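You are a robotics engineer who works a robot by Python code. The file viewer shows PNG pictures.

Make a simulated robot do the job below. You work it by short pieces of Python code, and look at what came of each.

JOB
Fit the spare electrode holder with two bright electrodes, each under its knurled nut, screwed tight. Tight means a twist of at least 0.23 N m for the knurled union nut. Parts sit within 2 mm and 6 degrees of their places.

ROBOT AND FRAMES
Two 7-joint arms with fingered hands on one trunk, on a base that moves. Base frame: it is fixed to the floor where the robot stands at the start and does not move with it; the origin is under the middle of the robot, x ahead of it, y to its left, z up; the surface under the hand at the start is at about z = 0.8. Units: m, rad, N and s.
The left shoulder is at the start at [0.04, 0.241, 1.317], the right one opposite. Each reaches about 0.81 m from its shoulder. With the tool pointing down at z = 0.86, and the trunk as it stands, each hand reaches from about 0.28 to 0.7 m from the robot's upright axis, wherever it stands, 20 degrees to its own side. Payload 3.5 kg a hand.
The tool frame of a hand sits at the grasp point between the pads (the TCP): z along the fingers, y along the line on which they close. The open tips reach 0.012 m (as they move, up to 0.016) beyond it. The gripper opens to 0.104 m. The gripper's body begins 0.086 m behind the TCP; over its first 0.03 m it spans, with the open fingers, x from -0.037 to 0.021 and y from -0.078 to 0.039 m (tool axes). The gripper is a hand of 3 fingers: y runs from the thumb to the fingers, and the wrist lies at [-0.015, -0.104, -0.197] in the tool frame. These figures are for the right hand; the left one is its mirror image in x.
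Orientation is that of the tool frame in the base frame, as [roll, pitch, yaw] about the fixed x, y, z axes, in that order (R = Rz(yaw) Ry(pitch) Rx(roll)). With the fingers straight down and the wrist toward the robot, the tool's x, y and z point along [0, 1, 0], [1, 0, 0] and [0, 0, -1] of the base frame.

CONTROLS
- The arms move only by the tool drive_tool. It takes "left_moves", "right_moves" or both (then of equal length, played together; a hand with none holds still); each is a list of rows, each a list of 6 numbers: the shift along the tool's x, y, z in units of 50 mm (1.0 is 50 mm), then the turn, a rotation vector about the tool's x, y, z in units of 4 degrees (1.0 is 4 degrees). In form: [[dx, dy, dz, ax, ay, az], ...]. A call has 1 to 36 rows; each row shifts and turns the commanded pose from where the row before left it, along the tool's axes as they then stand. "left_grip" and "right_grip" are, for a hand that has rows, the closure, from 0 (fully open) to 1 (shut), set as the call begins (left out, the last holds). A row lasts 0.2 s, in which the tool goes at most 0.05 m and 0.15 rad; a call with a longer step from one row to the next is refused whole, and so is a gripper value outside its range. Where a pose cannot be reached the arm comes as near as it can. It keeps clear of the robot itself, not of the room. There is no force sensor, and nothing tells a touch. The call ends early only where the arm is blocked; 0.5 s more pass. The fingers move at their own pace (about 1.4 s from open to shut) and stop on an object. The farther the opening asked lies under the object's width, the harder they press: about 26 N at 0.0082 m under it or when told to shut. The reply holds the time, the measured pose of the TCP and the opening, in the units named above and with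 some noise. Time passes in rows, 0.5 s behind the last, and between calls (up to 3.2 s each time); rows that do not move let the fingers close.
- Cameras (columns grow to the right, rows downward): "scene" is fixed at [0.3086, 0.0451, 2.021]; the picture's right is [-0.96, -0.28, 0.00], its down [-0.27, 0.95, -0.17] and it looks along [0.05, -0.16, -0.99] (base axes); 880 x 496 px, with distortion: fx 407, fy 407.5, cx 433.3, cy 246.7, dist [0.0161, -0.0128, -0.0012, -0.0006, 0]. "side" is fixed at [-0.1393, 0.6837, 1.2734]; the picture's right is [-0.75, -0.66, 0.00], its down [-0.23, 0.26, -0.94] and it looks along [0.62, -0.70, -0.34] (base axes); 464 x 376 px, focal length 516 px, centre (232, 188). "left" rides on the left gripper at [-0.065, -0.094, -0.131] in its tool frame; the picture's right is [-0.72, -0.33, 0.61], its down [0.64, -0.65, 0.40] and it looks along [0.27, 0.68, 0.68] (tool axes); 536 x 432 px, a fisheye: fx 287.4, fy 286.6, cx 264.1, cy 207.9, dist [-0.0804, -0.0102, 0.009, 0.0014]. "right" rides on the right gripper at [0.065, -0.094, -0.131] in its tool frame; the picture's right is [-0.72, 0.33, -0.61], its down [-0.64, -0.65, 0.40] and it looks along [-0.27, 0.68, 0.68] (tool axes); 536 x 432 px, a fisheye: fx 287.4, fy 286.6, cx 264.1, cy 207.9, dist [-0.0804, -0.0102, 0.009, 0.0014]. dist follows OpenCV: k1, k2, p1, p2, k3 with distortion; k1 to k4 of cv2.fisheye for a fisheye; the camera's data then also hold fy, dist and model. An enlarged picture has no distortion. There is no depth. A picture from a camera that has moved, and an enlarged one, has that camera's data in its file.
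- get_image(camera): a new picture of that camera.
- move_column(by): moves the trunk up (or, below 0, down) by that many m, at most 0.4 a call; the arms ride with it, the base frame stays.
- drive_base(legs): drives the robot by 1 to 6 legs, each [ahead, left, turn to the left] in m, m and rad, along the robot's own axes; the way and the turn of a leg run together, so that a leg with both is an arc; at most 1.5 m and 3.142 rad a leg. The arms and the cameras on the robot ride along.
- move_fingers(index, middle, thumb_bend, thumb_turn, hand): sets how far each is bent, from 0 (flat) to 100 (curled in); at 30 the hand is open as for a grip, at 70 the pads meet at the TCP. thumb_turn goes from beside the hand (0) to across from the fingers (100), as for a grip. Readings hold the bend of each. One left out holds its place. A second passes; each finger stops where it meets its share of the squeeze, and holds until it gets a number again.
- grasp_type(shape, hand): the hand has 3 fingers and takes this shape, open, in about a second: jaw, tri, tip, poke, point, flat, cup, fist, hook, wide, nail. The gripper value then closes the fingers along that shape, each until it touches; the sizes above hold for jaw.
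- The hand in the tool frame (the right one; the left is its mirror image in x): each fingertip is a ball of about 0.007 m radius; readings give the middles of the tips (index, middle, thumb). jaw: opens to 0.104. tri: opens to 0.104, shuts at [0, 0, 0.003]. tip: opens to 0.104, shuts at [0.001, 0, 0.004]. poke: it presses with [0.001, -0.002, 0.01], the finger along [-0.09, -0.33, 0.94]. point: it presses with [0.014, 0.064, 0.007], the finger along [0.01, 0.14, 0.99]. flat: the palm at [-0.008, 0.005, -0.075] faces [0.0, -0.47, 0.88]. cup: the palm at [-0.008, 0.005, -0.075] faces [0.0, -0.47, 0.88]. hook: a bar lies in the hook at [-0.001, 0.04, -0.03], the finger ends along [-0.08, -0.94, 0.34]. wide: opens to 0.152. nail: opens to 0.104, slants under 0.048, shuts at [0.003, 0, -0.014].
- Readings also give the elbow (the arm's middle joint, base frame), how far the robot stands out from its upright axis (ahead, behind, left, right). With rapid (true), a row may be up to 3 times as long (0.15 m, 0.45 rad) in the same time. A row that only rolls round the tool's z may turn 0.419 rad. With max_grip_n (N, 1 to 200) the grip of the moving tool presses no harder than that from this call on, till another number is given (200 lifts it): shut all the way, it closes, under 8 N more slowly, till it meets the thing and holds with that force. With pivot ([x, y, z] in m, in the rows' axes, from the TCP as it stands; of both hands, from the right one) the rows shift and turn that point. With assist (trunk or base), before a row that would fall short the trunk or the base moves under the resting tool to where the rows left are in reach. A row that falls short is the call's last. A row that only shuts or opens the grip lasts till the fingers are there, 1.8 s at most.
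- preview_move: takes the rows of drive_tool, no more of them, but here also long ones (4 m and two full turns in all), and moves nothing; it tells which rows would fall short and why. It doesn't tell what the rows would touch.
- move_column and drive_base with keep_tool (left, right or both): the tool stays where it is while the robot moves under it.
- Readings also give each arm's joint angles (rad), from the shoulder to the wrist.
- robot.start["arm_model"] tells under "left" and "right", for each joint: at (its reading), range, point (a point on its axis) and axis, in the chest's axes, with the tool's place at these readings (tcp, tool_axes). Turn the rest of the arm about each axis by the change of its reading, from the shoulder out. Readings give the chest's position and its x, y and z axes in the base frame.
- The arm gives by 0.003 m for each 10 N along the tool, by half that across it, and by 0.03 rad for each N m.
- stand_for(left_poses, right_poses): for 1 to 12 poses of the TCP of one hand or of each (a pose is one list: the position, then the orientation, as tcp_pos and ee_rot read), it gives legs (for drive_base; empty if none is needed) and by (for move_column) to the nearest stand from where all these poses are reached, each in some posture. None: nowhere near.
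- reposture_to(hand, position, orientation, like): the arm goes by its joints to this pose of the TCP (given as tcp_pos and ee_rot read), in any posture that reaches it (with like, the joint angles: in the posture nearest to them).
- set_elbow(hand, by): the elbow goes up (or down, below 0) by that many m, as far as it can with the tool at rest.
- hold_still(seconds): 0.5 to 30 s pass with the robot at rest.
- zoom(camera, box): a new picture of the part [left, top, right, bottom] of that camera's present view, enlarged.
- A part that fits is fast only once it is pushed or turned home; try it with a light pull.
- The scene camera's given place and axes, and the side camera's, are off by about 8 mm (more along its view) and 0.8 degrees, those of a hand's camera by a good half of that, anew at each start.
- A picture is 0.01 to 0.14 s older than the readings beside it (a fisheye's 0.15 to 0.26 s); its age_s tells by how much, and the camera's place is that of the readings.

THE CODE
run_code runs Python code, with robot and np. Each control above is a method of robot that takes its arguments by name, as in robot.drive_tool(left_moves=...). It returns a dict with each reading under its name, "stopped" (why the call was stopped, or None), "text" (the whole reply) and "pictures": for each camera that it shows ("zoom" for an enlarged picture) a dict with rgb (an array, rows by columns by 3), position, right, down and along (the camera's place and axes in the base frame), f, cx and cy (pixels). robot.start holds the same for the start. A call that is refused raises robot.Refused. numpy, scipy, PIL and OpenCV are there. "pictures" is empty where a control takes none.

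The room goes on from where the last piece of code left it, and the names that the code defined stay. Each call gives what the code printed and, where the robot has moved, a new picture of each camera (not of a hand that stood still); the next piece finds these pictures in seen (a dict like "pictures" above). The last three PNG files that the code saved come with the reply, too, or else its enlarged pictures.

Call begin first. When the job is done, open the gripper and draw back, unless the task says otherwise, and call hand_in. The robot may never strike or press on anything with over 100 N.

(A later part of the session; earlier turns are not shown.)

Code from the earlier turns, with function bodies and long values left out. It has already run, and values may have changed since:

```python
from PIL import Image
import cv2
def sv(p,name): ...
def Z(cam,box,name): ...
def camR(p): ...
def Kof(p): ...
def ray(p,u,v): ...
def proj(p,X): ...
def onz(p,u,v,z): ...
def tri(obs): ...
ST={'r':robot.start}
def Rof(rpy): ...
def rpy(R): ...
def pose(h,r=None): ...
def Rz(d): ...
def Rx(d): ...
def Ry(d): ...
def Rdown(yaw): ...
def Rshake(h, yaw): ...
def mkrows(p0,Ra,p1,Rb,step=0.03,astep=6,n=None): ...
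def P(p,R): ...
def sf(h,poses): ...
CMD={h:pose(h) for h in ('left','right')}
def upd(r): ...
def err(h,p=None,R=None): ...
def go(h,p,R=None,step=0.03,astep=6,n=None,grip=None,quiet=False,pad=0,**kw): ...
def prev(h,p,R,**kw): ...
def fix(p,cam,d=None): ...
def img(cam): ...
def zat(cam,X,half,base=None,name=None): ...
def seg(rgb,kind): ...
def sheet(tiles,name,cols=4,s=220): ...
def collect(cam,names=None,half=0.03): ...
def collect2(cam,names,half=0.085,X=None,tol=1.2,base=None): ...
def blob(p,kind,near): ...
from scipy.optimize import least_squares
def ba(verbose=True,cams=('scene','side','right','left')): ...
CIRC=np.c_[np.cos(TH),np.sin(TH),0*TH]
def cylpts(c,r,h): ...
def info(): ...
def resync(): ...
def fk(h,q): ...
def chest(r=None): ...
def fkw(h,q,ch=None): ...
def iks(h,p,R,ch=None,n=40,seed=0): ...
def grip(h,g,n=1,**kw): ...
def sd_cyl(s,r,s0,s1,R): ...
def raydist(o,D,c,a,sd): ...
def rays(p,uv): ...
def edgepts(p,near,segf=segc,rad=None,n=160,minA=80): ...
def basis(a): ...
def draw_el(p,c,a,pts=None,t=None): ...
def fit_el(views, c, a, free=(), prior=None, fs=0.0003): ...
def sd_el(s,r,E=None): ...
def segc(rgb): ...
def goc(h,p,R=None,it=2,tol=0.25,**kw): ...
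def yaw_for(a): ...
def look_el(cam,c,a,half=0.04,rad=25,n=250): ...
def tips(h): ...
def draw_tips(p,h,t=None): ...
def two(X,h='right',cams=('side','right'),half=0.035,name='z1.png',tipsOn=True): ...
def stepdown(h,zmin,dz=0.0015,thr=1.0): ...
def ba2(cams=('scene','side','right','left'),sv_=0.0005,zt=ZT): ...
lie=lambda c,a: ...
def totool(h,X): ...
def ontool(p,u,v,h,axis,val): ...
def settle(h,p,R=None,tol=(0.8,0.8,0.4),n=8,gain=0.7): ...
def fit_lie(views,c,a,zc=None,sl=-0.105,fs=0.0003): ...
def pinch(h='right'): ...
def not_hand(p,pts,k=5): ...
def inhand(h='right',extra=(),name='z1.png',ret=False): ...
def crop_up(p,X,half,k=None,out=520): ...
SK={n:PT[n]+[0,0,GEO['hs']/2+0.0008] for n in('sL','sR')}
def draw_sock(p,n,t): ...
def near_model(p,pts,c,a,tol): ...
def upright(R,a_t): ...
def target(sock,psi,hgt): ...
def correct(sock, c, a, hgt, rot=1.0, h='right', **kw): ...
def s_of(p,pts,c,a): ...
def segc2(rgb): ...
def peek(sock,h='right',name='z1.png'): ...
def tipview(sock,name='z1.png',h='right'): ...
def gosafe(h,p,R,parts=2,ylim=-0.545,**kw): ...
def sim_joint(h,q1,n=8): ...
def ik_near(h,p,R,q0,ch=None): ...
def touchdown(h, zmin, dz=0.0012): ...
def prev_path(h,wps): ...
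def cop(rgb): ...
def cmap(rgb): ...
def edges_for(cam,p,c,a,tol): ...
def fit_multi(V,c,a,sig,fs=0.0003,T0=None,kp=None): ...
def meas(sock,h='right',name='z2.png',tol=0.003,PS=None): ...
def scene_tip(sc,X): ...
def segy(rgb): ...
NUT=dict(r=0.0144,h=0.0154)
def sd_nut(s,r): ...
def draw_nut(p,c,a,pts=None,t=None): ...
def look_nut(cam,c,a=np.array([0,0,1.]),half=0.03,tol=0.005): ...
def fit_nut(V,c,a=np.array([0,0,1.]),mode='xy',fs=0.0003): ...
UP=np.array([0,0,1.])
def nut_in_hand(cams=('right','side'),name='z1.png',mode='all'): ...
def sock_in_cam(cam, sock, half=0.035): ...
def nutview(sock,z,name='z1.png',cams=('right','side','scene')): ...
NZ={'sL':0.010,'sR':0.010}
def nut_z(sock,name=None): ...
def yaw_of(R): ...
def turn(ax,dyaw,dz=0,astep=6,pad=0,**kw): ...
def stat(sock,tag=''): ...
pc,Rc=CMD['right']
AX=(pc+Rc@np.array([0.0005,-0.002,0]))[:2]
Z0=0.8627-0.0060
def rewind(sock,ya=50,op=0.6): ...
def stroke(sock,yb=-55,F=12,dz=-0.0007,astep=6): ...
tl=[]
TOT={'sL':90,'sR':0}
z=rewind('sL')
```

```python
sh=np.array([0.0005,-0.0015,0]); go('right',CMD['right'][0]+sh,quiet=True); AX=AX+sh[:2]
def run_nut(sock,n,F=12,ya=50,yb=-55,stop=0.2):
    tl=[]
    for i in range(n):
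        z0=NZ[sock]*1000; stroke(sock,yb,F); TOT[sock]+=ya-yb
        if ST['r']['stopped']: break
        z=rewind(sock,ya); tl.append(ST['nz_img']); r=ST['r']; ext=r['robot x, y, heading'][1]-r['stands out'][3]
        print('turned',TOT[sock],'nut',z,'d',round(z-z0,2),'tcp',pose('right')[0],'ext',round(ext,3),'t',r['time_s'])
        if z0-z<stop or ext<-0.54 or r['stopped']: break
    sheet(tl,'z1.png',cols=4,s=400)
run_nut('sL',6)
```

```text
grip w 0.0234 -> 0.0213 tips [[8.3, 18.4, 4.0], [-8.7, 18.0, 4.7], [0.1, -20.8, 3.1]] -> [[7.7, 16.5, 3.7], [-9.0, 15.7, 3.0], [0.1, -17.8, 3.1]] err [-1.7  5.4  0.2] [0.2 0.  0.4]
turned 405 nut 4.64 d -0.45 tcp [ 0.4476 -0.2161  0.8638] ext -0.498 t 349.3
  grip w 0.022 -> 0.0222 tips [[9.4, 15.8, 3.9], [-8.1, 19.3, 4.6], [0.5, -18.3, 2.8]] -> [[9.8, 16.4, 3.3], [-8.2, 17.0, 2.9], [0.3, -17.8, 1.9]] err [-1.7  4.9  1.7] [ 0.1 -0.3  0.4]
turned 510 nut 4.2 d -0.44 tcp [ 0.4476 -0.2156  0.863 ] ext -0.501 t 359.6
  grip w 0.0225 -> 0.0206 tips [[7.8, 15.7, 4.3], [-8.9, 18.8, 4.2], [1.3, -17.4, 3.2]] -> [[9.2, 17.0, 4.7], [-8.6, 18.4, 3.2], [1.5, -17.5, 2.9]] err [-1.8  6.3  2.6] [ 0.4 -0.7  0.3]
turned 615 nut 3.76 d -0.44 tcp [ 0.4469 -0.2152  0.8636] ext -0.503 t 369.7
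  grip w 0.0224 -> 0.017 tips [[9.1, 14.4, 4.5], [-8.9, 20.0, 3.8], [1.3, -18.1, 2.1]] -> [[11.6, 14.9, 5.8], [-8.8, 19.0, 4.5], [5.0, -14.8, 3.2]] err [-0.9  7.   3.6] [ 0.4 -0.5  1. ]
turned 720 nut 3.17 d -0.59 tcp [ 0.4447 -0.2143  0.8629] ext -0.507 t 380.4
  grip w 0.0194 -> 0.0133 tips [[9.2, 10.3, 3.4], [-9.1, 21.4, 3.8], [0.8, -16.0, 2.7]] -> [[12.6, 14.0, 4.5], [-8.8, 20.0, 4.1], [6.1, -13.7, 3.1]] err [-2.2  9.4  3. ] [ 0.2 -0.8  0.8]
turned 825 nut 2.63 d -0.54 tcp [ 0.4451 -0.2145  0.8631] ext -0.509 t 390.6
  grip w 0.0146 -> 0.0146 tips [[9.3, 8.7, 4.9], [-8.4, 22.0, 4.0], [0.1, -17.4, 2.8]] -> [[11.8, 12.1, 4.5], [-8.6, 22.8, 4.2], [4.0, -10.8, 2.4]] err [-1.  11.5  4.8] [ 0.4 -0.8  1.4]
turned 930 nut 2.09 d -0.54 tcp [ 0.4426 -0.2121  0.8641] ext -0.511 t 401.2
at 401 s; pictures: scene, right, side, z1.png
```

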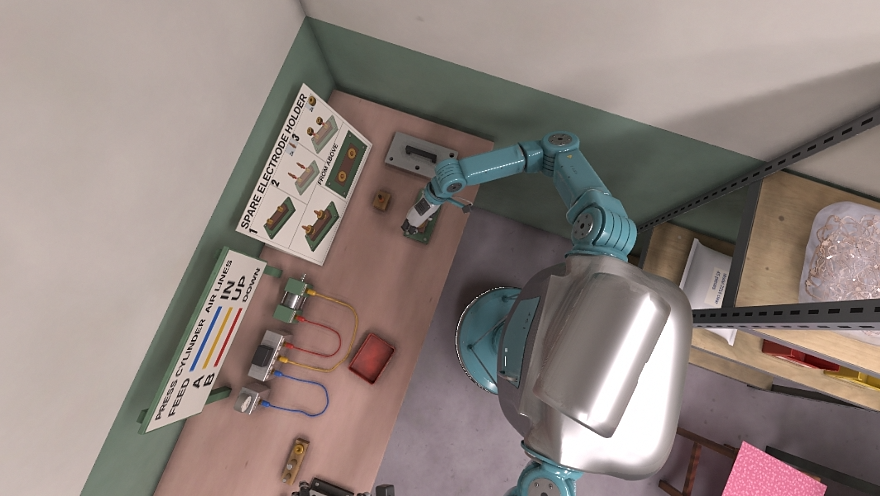

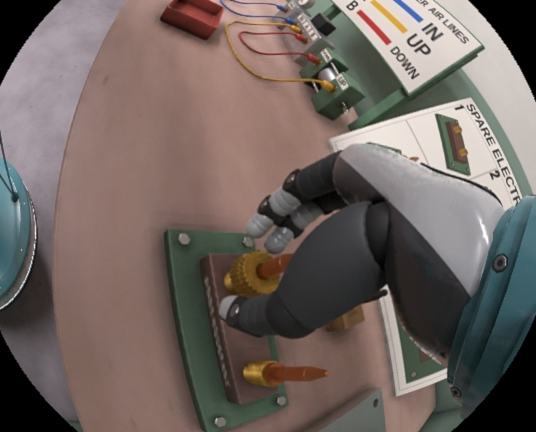

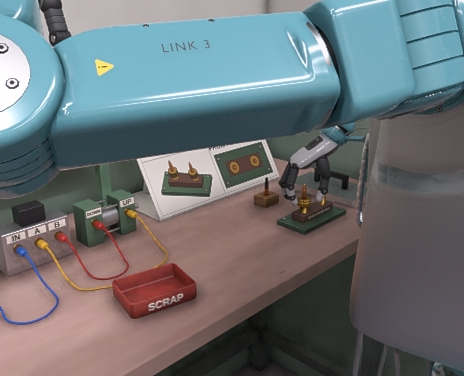

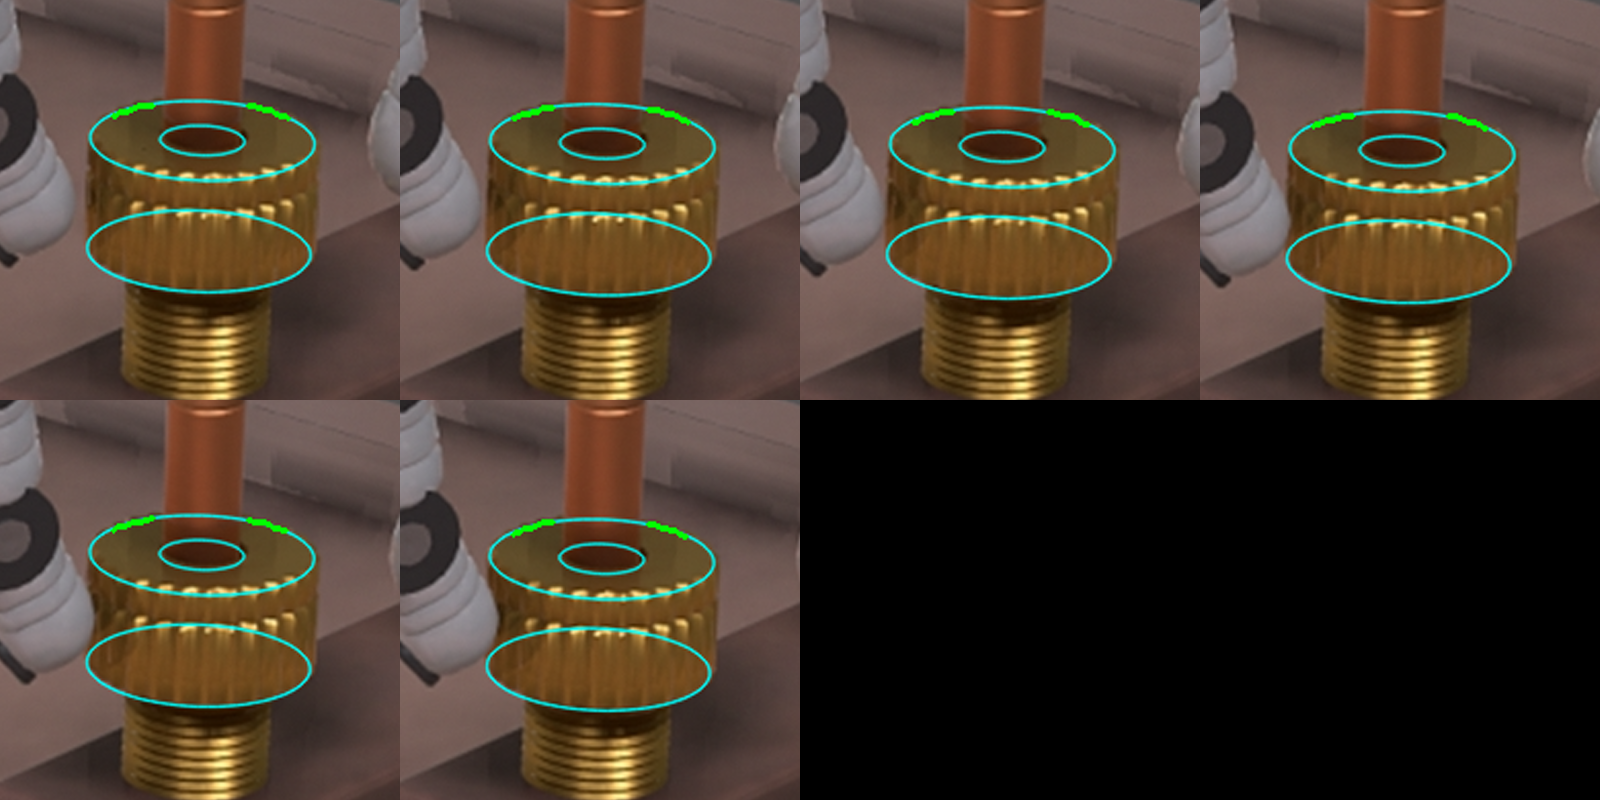

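```python
AXS={'sL':np.array([0.4503,-0.2180])}
def ideal(sock,yaw):
    R=Rdown(yaw); return np.r_[AXS[sock],Z0+NZ[sock]+0.0003]+0.002*R[:,1],R
def centre(sock,yaw,n=4):
    p,R=ideal(sock,yaw); CMD['right']=pose('right')
    for i in range(n):
        e,ea=err('right',p,R)
        if np.abs(e).max()<0.9 and np.linalg.norm(ea)<0.6: break
        CMD['right']=pose('right'); g_=1.0 if i==0 else 0.7
        go('right',CMD['right'][0]-g_*e/1000,R if np.linalg.norm(ea)>0.4 else None,quiet=True,pad=1,step=0.005)
    CMD['right']=pose('right'); return err('right',p,R)[0].round(1)
def rewind(sock,ya=50,op=0.6):
    global AX
    upd(robot.drive_tool(right_moves=[[0.]*6],right_grip=op)); CMD['right']=pose('right'); AX=AXS[sock]
    p0,Ra=CMD['right']; y=yaw_of(Ra); n=max(1,int(np.ceil(abs(ya-y)/8))); rows=[]; p,R=p0,Ra
    for i in range(1,n+1):
        pn,Rn=ideal(sock,y+(ya-y)*i/n); pn=pn+(p0-ideal(sock,y)[0])*max(0,1-i/2); rows+=mkrows(p,R,pn,Rn,n=1); p,R=pn,Rn
    upd(robot.drive_tool(right_moves=rows+[[0.]*6])); z=nut_z(sock); e=centre(sock,ya); ST['cerr']=e
    return z
def run_nut(sock,n,F=12,ya=50,yb=-55,stop=0.2):
    tl=[]
    for i in range(n):
        z0=NZ[sock]*1000; stroke(sock,yb,F); TOT[sock]+=ya-yb
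        if ST['r']['stopped']: break
        print('  end off ideal',err('right',*ideal(sock,yb))[0].round(1))
        z=rewind(sock,ya); tl.append(ST['nz_img']); r=ST['r']; ext=r['robot x, y, heading'][1]-r['stands out'][3]
        print('turned',TOT[sock],'nut',z,'d',round(z-z0,2),'centre err',ST['cerr'],'ext',round(ext,3),'t',r['time_s'])
        if z0-z<stop or ext<-0.54 or r['stopped']: break
    sheet(tl,'z1.png',cols=4,s=400)
print(centre('sL',50),pose('right')[0]); AX=AXS['sL']
nutview('sL',0.01,'z2.png')
run_nut('sL',2)
```

```text
[-1.5 -1.   1.1] [ 0.4501 -0.2175  0.8602]
[ 0.4501 -0.2175  0.8602] [0. 0. 0.] [[0.0093, 0.028, 0.0035], [-0.0083, 0.0283, 0.0044], [-0.0004, -0.0288, 0.0023]] 0.0434
  grip w 0.0206 -> 0.0194 tips [[9.2, 15.6, 4.3], [-8.6, 14.9, 3.7], [-1.6, -20.0, 2.9]] -> [[9.2, 15.6, 4.3], [-8.6, 14.9, 3.7], [-0.2, -18.4, 3.2]] err [-0.6  1.6  0.4] [ 0.3  0.  -0.4]
  end off ideal [-1.2  3.3  0.8]
turned 1035 nut 1.64 d -0.45 centre err [-0.7 -0.6 -0.8] ext -0.51 t 414.3
  grip w 0.02 -> 0.019 tips [[8.8, 17.4, 5.4], [-8.5, 16.9, 3.7], [-0.3, -18.1, 3.2]] -> [[10.0, 15.9, 4.1], [-8.9, 14.5, 3.8], [-1.0, -19.8, 2.6]] err [-0.9  0.5  0.1] [-0.2  0.2  0.1]
  end off ideal [-1.3  1.3 -1.4]
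turned 1140 nut 1.23 d -0.41 centre err [-0.6  0.7  0.9] ext -0.511 t 425.4
at 425 s; pictures: scene, right, side, z2.png, z1.png
```

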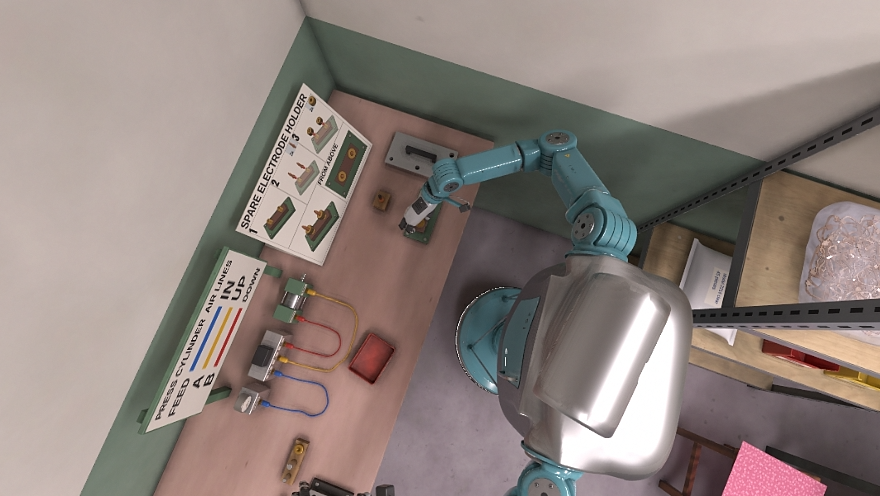

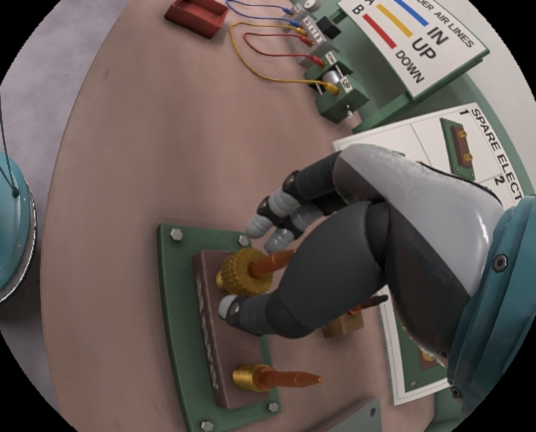

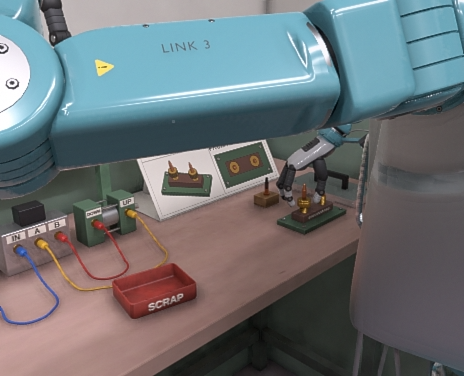

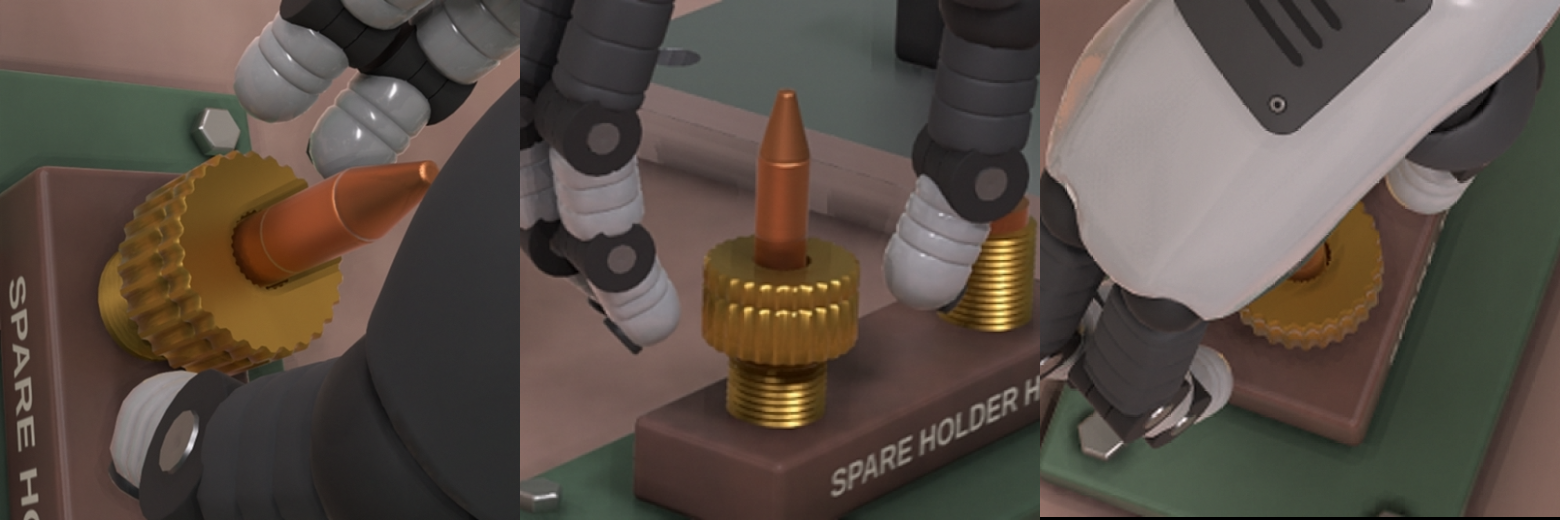

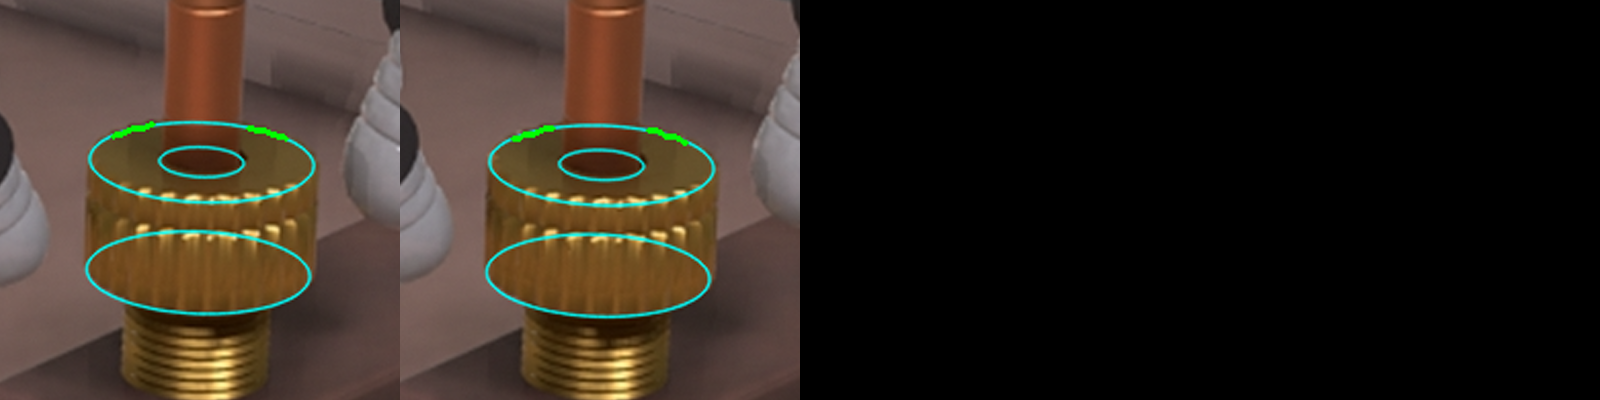

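```python
run_nut('sL',6,stop=0.3)
```

```text
grip w 0.0218 -> 0.0182 tips [[9.2, 15.8, 4.0], [-8.3, 16.2, 3.7], [-0.1, -20.4, 2.0]] -> [[9.4, 14.0, 3.8], [-9.1, 14.5, 4.6], [-0.4, -21.3, 3.1]] err [ 0.5  0.4 -0.4] [-0.  -0.1 -0. ]
  end off ideal [ 1.4  0.8 -0.2]
turned 1245 nut 0.76 d -0.47 centre err [ 0.8 -0.4  0. ] ext -0.513 t 436.5
  grip w 0.0244 -> 0.0222 tips [[9.3, 16.7, 3.7], [-9.3, 15.8, 3.4], [-0.6, -22.3, 1.2]] -> [[8.6, 15.1, 4.0], [-9.1, 13.9, 4.3], [-0.6, -22.3, 1.2]] err [0.1 0.7 0.1] [-0.3  0.3  0.2]
  end off ideal [-0.5  0.  -0.6]
turned 1350 nut 0.38 d -0.38 centre err [0.  0.6 0.8] ext -0.515 t 448.1
  grip w 0.019 -> 0.0179 tips [[10.3, 16.8, 3.9], [-9.7, 15.8, 3.9], [-0.4, -20.3, 2.6]] -> [[9.2, 15.0, 3.6], [-8.0, 13.7, 3.2], [-2.4, -20.3, 3.2]] err [-2.8  0.1  0.6] [ 0.2 -0.  -0.1]
  end off ideal [-2.2 -0.1  0.7]
turned 1455 nut 0.22 d -0.16 centre err [ 0.  -0.  -0.5] ext -0.515 t 459.8
at 460 s; pictures: scene, side, z1.png
```

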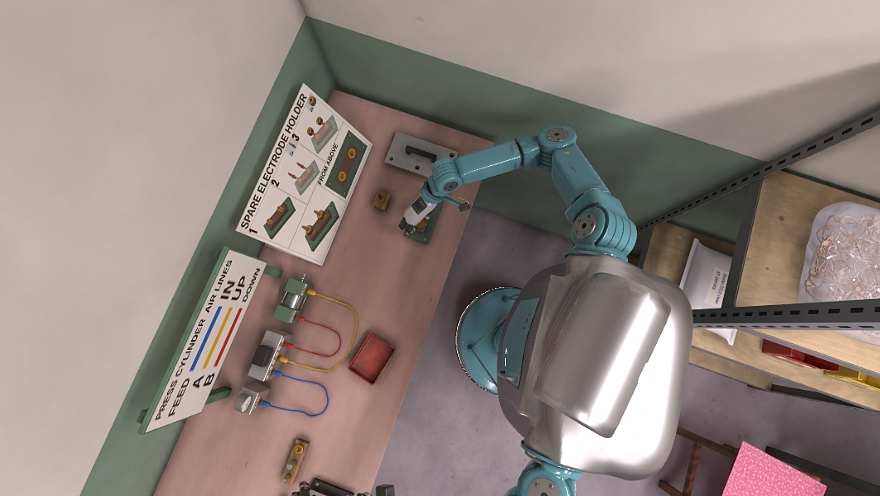

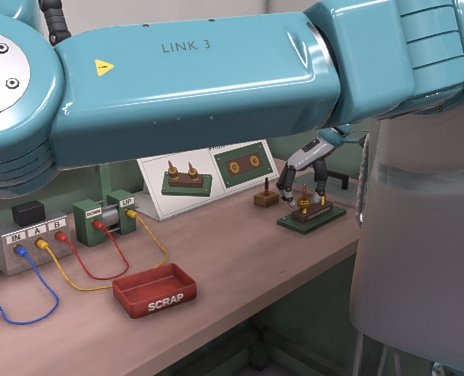

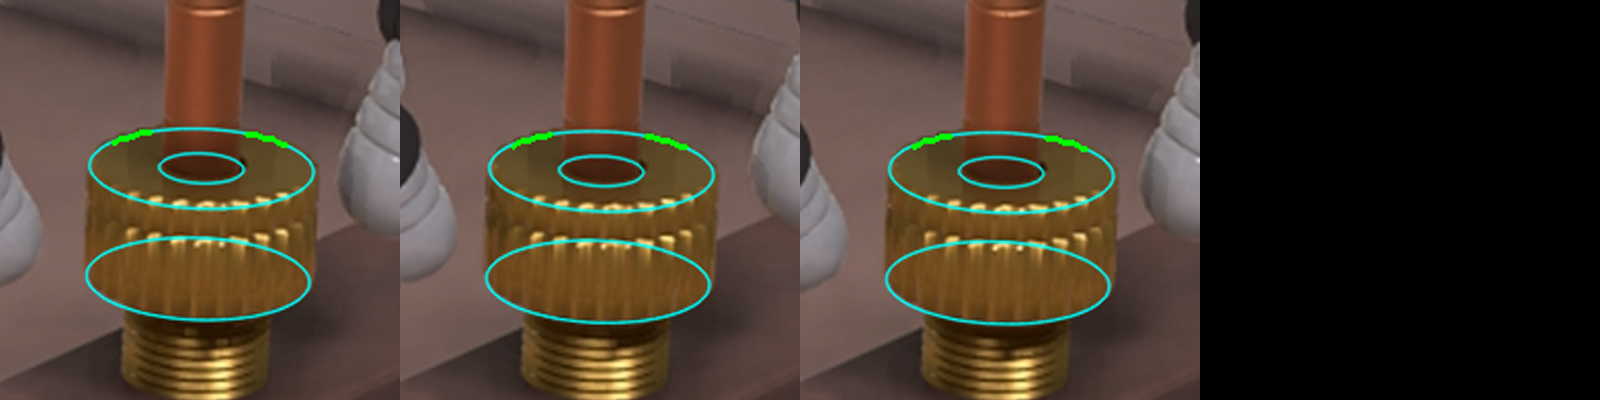

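```python
from scipy.ndimage import map_coordinates
def knurl(sock,p=None,span=42):
    p=p or fix(zat('side',SK[sock]+[0,0,0.008],0.05),'side'); c=SK[sock]+[0,0,NZ[sock]]+KOFF
    az=np.degrees(np.arctan2(*(p['position']-c)[[1,0]])); th=np.radians(az+np.linspace(-span,span,337)); G=p['rgb'].astype(float).sum(2); rows=[]
    for z in np.linspace(-0.006,0.0075,55):
        uv=proj(p,c+np.c_[0.0142*np.cos(th),0.0142*np.sin(th),z+0*th]); rows.append(map_coordinates(G,[uv[:,1],uv[:,0]],order=1))
    return np.degrees(th),np.array(rows)[::-1]
KOFF=np.zeros(3)
th,M=knurl('sL')
for nm,rr in (('top',slice(0,12)),('groove',slice(12,30)),('side',slice(30,55))):
    s=M[rr].mean(0); s=(s-cv2.GaussianBlur(s[None],(0,0),30)[0])*np.hanning(len(s))
    A=[abs((s*np.exp(-1j*N*np.radians(th))).sum()) for N in range(20,45)]; print(nm,20+int(np.argmax(A)),np.round(np.array(A)/100,0))
Image.fromarray(cv2.resize(np.uint8(np.clip(M/2.2,0,255)),None,fx=3,fy=5,interpolation=cv2.INTER_CUBIC)).save('z1.png')
```

```text
top 30 [ 6.  7.  7.  7.  5.  2.  1.  4.  7.  9. 10. 10.  9.  7.  4.  2.  0.  1.  2.  2.  2.  2.  2.  2.  2.]
groove 23 [20. 26. 31. 33. 33. 30. 25. 21. 20. 22. 24. 26. 26. 23. 19. 14.  9.  5.  3.  2.  3.  3.  3.  3.  3.]
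side 27 [2. 2. 3. 4. 5. 5. 6. 6. 6. 6. 5. 4. 3. 2. 1. 1. 0. 0. 0. 0. 1. 1. 1. 1. 1.]
at 460 s; pictures: z1.png
```

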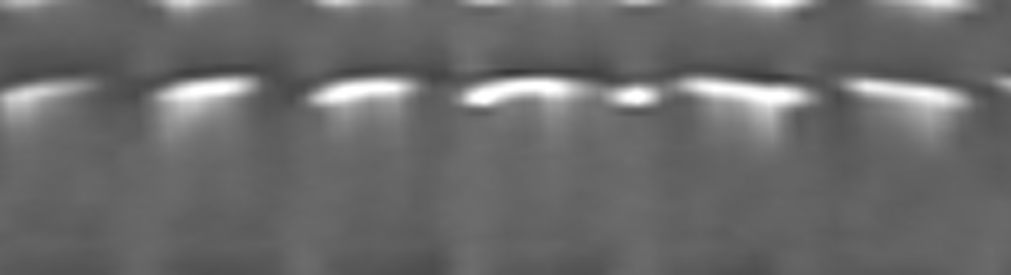

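```python
def topview(sock,res=0.00006,half=0.019):
    c=SK[sock]+[0,0,NZ[sock]+NUT['h']/2+HZ]; p=fix(zat('right',c-[0,0,0.004],0.024),'right')
    g=np.arange(-half,half,res); X,Y=np.meshgrid(g,g); uv=proj(p,c+np.c_[X.ravel(),Y.ravel(),0*X.ravel()]).reshape(len(g),len(g),2).astype(np.float32)
    return cv2.remap(p['rgb'],uv[...,0],uv[...,1],cv2.INTER_CUBIC),g,p
HZ=-0.0015
T,g,p=topview('sL'); Image.fromarray(T).save('z1.png'); sv(p,'z2.png'); print(pose('right')[0],yaw_of(pose('right')[1]))
```

```text
[ 0.4516 -0.2165  0.8567] 50.145476688999366
at 460 s; pictures: z1.png, z2.png
```

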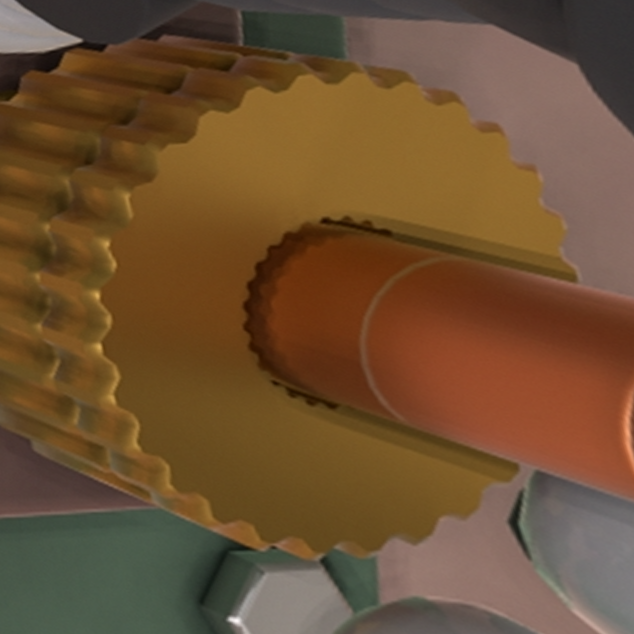

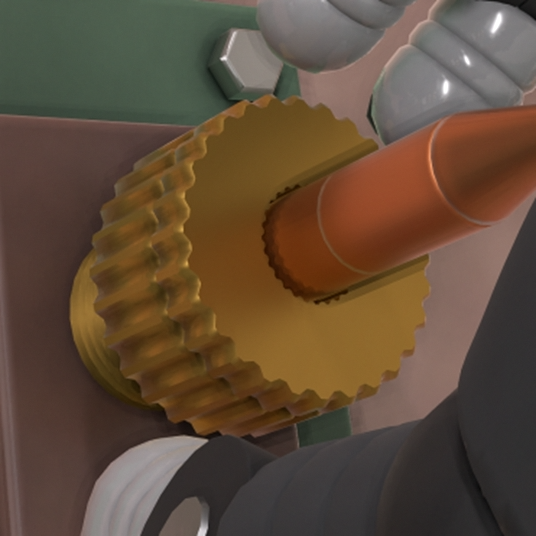

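```python
from scipy.optimize import minimize
def gradmap(T,s=1.5):
    L=cv2.GaussianBlur(T.astype(np.float32),(0,0),s); gx=cv2.Sobel(L,cv2.CV_32F,1,0); gy=cv2.Sobel(L,cv2.CV_32F,0,1)
    return np.minimum(np.sqrt((gx**2+gy**2).sum(2)),45)
TA=np.linspace(0,2*np.pi,900,endpoint=False)
def rim(x,N):
    ph=(N*(TA-x[3]))/(2*np.pi); tri_=1-4*np.abs(ph-np.round(ph)); r=x[2]+x[4]*tri_; return x[0]+r*np.cos(TA),x[1]+r*np.sin(TA)
def fit_rim(T,N,x0=None):
    G=gradmap(T); G2=cv2.GaussianBlur(G,(0,0),5); W=T.shape[0]
    sc=lambda GG,x:-map_coordinates(GG,rim(x,N)[::-1],order=1).mean()
    if x0 is None:
        best=min(((sc(G2,[cx,cy,r,0,0]),cx,cy,r) for cx in np.arange(W/2-60,W/2+61,6) for cy in np.arange(W/2-60,W/2+61,6) for r in (230,236,242))); x0=best[1:]
    cand=[]
    for ph in np.arange(0,1,0.2):
        f=lambda y:sc(G,[y[0],y[1],y[2],y[3]/235,5.5]); s=minimize(f,[x0[0],x0[1],x0[2],ph*2*np.pi/N*235],method='Nelder-Mead',options=dict(initial_simplex=np.array([x0[0],x0[1],x0[2],ph*2*np.pi/N*235])+np.r_[np.zeros((1,4)),4*np.eye(4)],xatol=0.1,fatol=0.005))
        cand.append((s.fun,[s.x[0],s.x[1],s.x[2],s.x[3]/235,5.5]))
    return min(cand,key=lambda c:c[0])
f,x=fit_rim(T,30)
for N in (26,27,28,29,30,31,32): ff,xx=fit_rim(T,N,x[:3]); print(N,round(ff,1),np.round(xx,2))
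```

```text
26 -28.8 [333.13 315.24 237.16   0.     5.5 ]
27 -29.1 [339.81 315.84 239.54   0.15   5.5 ]
28 -37.7 [339.4  312.39 234.9    0.08   5.5 ]
29 -32.5 [340.51 317.03 238.84   0.01   5.5 ]
30 -29.4 [335.41 314.68 240.24   0.01   5.5 ]
31 -29.1 [335.49 313.   239.06   0.19   5.5 ]
32 -27.3 [339.44 312.36 240.72   0.09   5.5 ]
at 460 s; pictures: none, as the robot has not moved
```

```python
PER=360/28
def nut_angle(sock):
    T,g,p=topview(sock); f,x=fit_rim(T,28); t=T.copy(); cv2.polylines(t,[np.int32(np.c_[rim(x,28)]*8)],True,(0,255,255),1,cv2.LINE_AA,3); ST['rim']=t
    return np.degrees(x[3])%PER,-f
def wrapd(d,lo=-9.0): return (d-lo)%PER+lo
def tighten(sock,steps,F=200,dy=-4,regrip=True):
    a0,q=nut_angle(sock); tot=0; tl=[]
    if regrip:
        r=upd(robot.drive_tool(right_moves=[[0.]*6],right_grip=1.0,max_grip_n=F)); r=upd(robot.hold_still(seconds=0.5))
        a,q=nut_angle(sock); d=wrapd(a-a0,-PER/2); tot+=d; a0=a; print('gripped: nut',round(tot,1),'q',round(q),'w',r['right_width'],(np.array(r['right_fingertips'])*1000).round(1).tolist())
    y0=yaw_of(pose('right')[1])
    for i in range(steps):
        r=turn(AXS[sock],dy,pad=1); a,q=nut_angle(sock); d=wrapd(a-a0); tot+=d; a0=a; e=err('right')
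        print('hand',round(yaw_of(pose('right')[1])-y0,1),'nut',round(tot,1),'q',round(q),'err',e[0].round(1),e[1].round(2),'w',r['right_width'],(np.array(r['right_fingertips'])*1000).round(1).tolist())
        if i%2==1: tl.append(ST['rim'])
        if r['stopped']: break
    sheet(tl,'z1.png',cols=4,s=400); return tot
tighten('sL',8)
```

```text
gripped: nut -0.0 q 28 w 0.0169 [[8.7, 16.0, 4.6], [-10.0, 12.8, 2.9], [-0.8, -17.3, 2.5]]
hand -4.0 nut -2.7 q 28 err [-0.4 -0.1  0. ] [-0.08 -0.16 -0.01] w 0.0165 [[8.7, 16.0, 4.6], [-10.0, 12.8, 2.9], [-2.4, -17.9, 3.6]]
hand -8.0 nut -2.5 q 28 err [-0.7  0.1  0. ] [ 0.08 -0.17  0.04] w 0.0162 [[8.0, 15.5, 3.9], [-10.0, 12.8, 2.9], [-3.1, -18.6, 2.5]]
hand -11.9 nut -1.1 q 29 err [-1.7 -0.2  1.1] [-0.1  -0.15  0.08] w 0.0161 [[8.0, 15.5, 3.9], [-10.2, 13.6, 3.2], [-4.1, -18.0, 1.9]]
hand -15.6 nut -1.2 q 29 err [-1.8  0.1  1. ] [ 0.02 -0.13  0.42] w 0.0162 [[8.0, 15.5, 3.9], [-9.5, 13.4, 4.4], [-5.1, -17.5, 2.1]]
hand -19.4 nut -4.8 q 28 err [-1.6 -0.5  0.9] [-0.04 -0.16  0.63] w 0.0162 [[8.0, 15.5, 3.9], [-10.3, 13.7, 3.1], [-3.7, -18.2, 2.6]]
hand -23.6 nut -11.9 q 28 err [-1.3 -0.3 -0.4] [ 0.03 -0.05  0.39] w 0.0164 [[7.6, 14.9, 4.5], [-9.9, 13.3, 2.1], [-2.4, -17.5, 1.6]]
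hand -27.6 nut -14.6 q 28 err [-1.4 -0.3 -0.4] [-0.03 -0.07  0.44] w 0.0164 [[7.6, 14.9, 4.5], [-9.9, 13.3, 2.1], [-2.4, -17.5, 1.6]]
hand -31.7 nut -17.7 q 28 err [-0.6 -1.5  0.7] [ 0.   -0.19  0.32] w 0.0159 [[7.6, 14.9, 4.5], [-8.2, 12.4, 4.7], [-1.4, -18.4, 2.8]]
at 468 s; pictures: scene, right, side, z1.png
```

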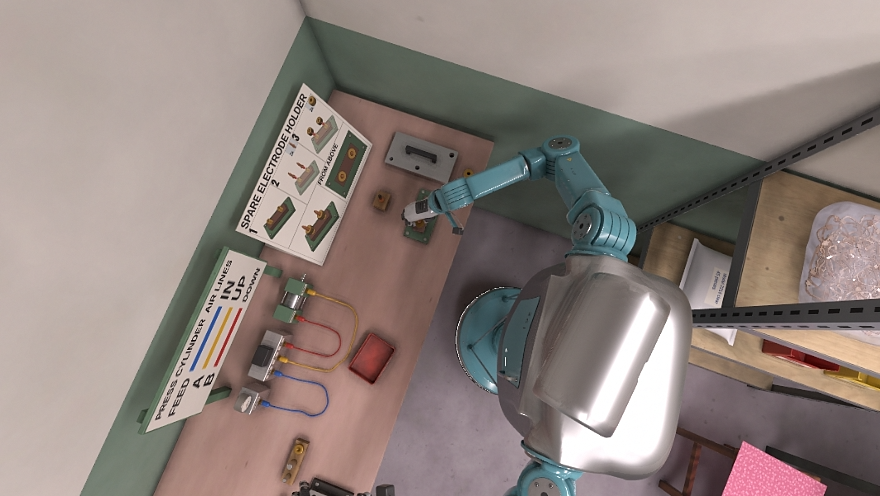

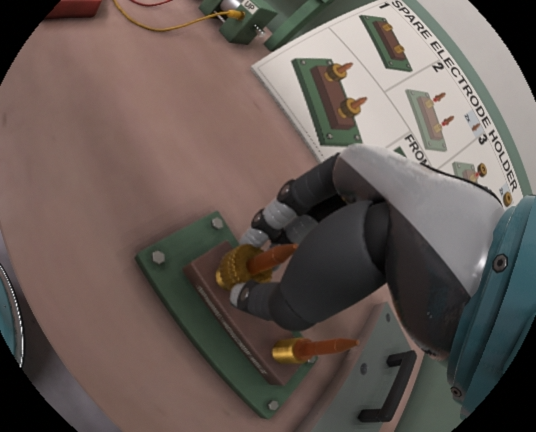

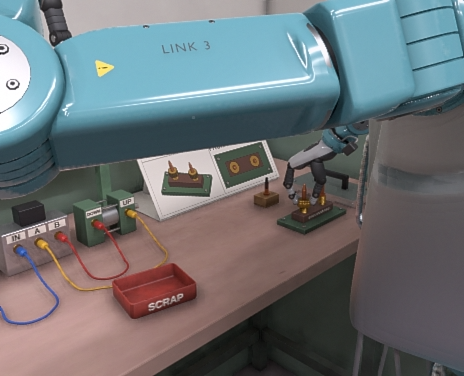

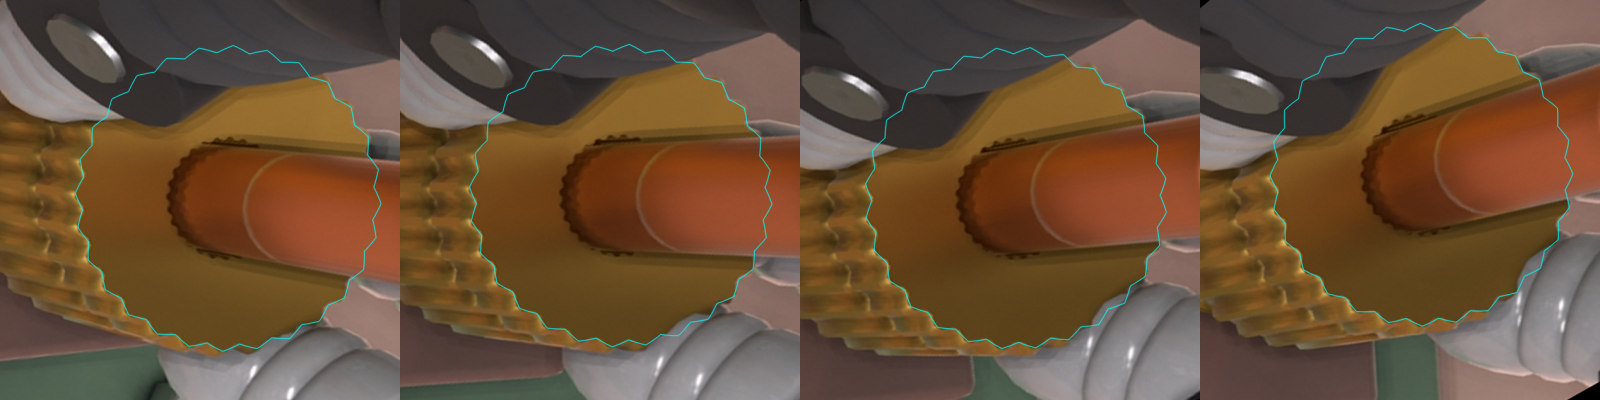

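```python
tighten('sL',12,regrip=False)
```

```text
hand -3.8 nut -3.3 q 26 err [-0.7 -1.3  0.8] [-0.32  0.1   0.53] w 0.0158 [[7.6, 14.9, 4.5], [-7.6, 14.0, 4.2], [-1.8, -18.3, 3.4]]
hand -7.9 nut -4.8 q 26 err [-1.  -1.1  0.8] [-0.17 -0.33  0.41] w 0.0154 [[7.6, 14.9, 4.5], [-7.6, 14.0, 4.2], [-2.0, -19.3, 2.5]]
hand -11.8 nut -7.9 q 28 err [-1.2 -1.2  0.8] [-0.32 -0.22  0.51] w 0.0155 [[7.6, 14.9, 4.5], [-9.0, 13.9, 3.8], [-2.0, -19.3, 2.5]]
hand -15.6 nut -11.6 q 28 err [ 0.2 -2.6 -1. ] [-0.34 -0.13  0.67] w 0.0159 [[7.6, 14.9, 4.5], [-8.5, 14.5, 3.4], [-2.0, -19.4, 3.0]]
hand -19.5 nut -15.0 q 25 err [ 0.1 -2.6 -1. ] [-0.35 -0.11  0.78] w 0.0159 [[7.6, 14.9, 4.5], [-8.7, 13.2, 3.1], [-2.0, -19.4, 3.0]]
hand -23.4 nut -19.6 q 25 err [-0.1 -2.7 -1. ] [-0.45  0.1   0.94] w 0.0159 [[7.6, 14.9, 4.5], [-8.7, 13.2, 3.1], [-2.0, -19.4, 3.0]]
hand -27.3 nut -18.3 q 26 err [-0.1 -2.7 -0.9] [-0.31  0.23  1.04] w 0.0158 [[7.6, 14.9, 4.5], [-8.7, 13.2, 3.1], [-2.0, -19.4, 3.0]]
hand -31.5 nut -14.9 q 26 err [-0.9 -1.2  1.2] [-0.11  0.03  0.8 ] w 0.0158 [[7.6, 14.9, 4.5], [-8.2, 14.1, 2.9], [-2.0, -19.4, 3.0]]
hand -35.5 nut -15.1 q 26 err [-1.2 -1.3  1.2] [-0.22  0.07  0.85] w 0.0155 [[7.6, 14.9, 4.5], [-8.2, 12.3, 3.2], [-3.0, -18.7, 2.0]]
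hand -39.3 nut -15.3 q 25 err [-0.3 -1.2  0.1] [-0.41 -0.1   1.01] w 0.0155 [[7.5, 16.2, 3.5], [-8.2, 12.3, 3.2], [-4.2, -19.0, 1.7]]
hand -44.3 nut -23.8 q 33 err [-4.4 -5.4  0. ] [-0.72  0.35 -0.03] w 0.0142 [[7.1, 16.3, 3.8], [-10.1, 6.0, 0.3], [-1.4, -16.4, 2.0]]
hand -48.0 nut -24.1 q 34 err [-4.6 -5.4 -0.2] [-0.79  0.24  0.3 ] w 0.0142 [[7.1, 14.5, 3.6], [-10.1, 6.0, 0.3], [-1.7, -16.9, 1.8]]
at 475 s; pictures: scene, right, side, z1.png
```

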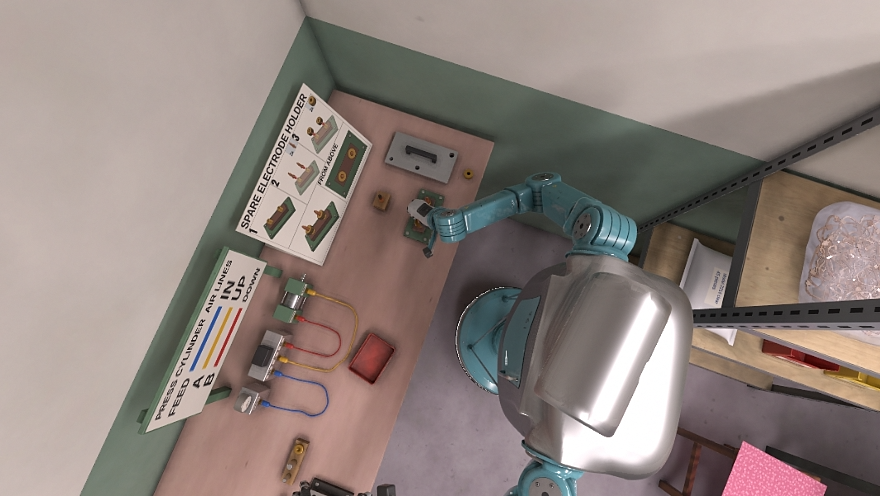

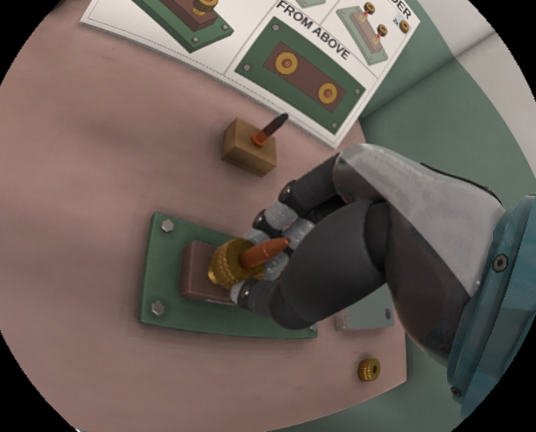

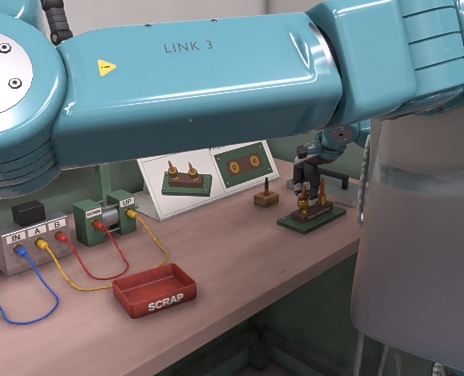

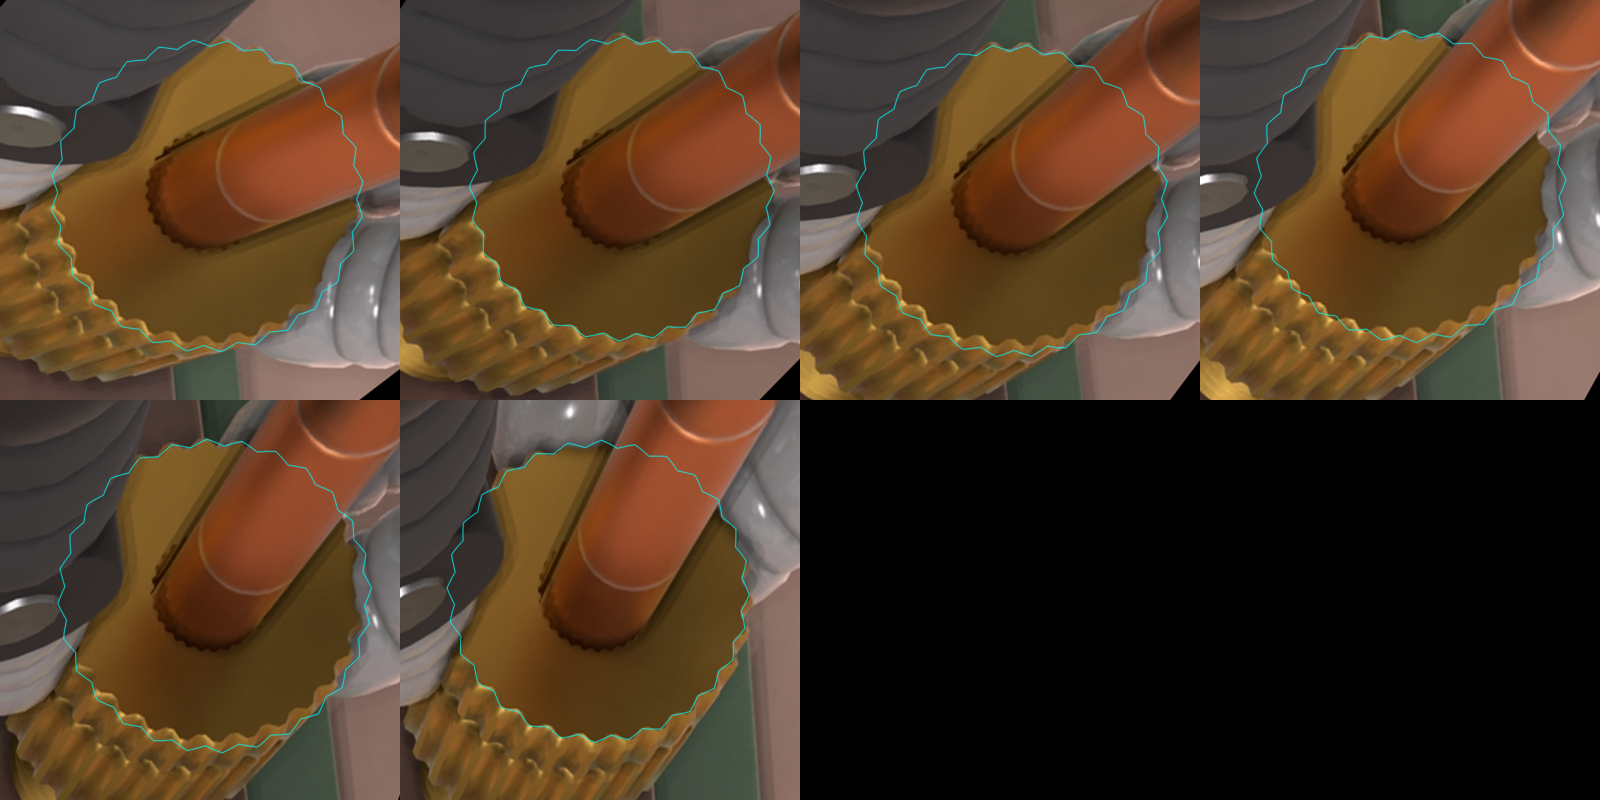

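```python
z=rewind('sL',50); print('nut',z,ST['cerr'],nut_angle('sL'))
sheet([ST['nz_img'],ST['rim']],'z1.png',cols=2,s=400); nutview('sL',0.015,'z2.png')
```

```text
nut 0.15 [-1.5 -1.6  0.6] (np.float64(2.2197435114291713), np.float64(36.86907958984375))
[ 0.4501 -0.2181  0.8577] [0. 0. 0.] [[0.0095, 0.0278, 0.0042], [-0.0085, 0.0275, 0.004], [0.0003, -0.0284, 0.0024]] 0.0428
at 481 s; pictures: scene, right, side, z1.png, z2.png
```

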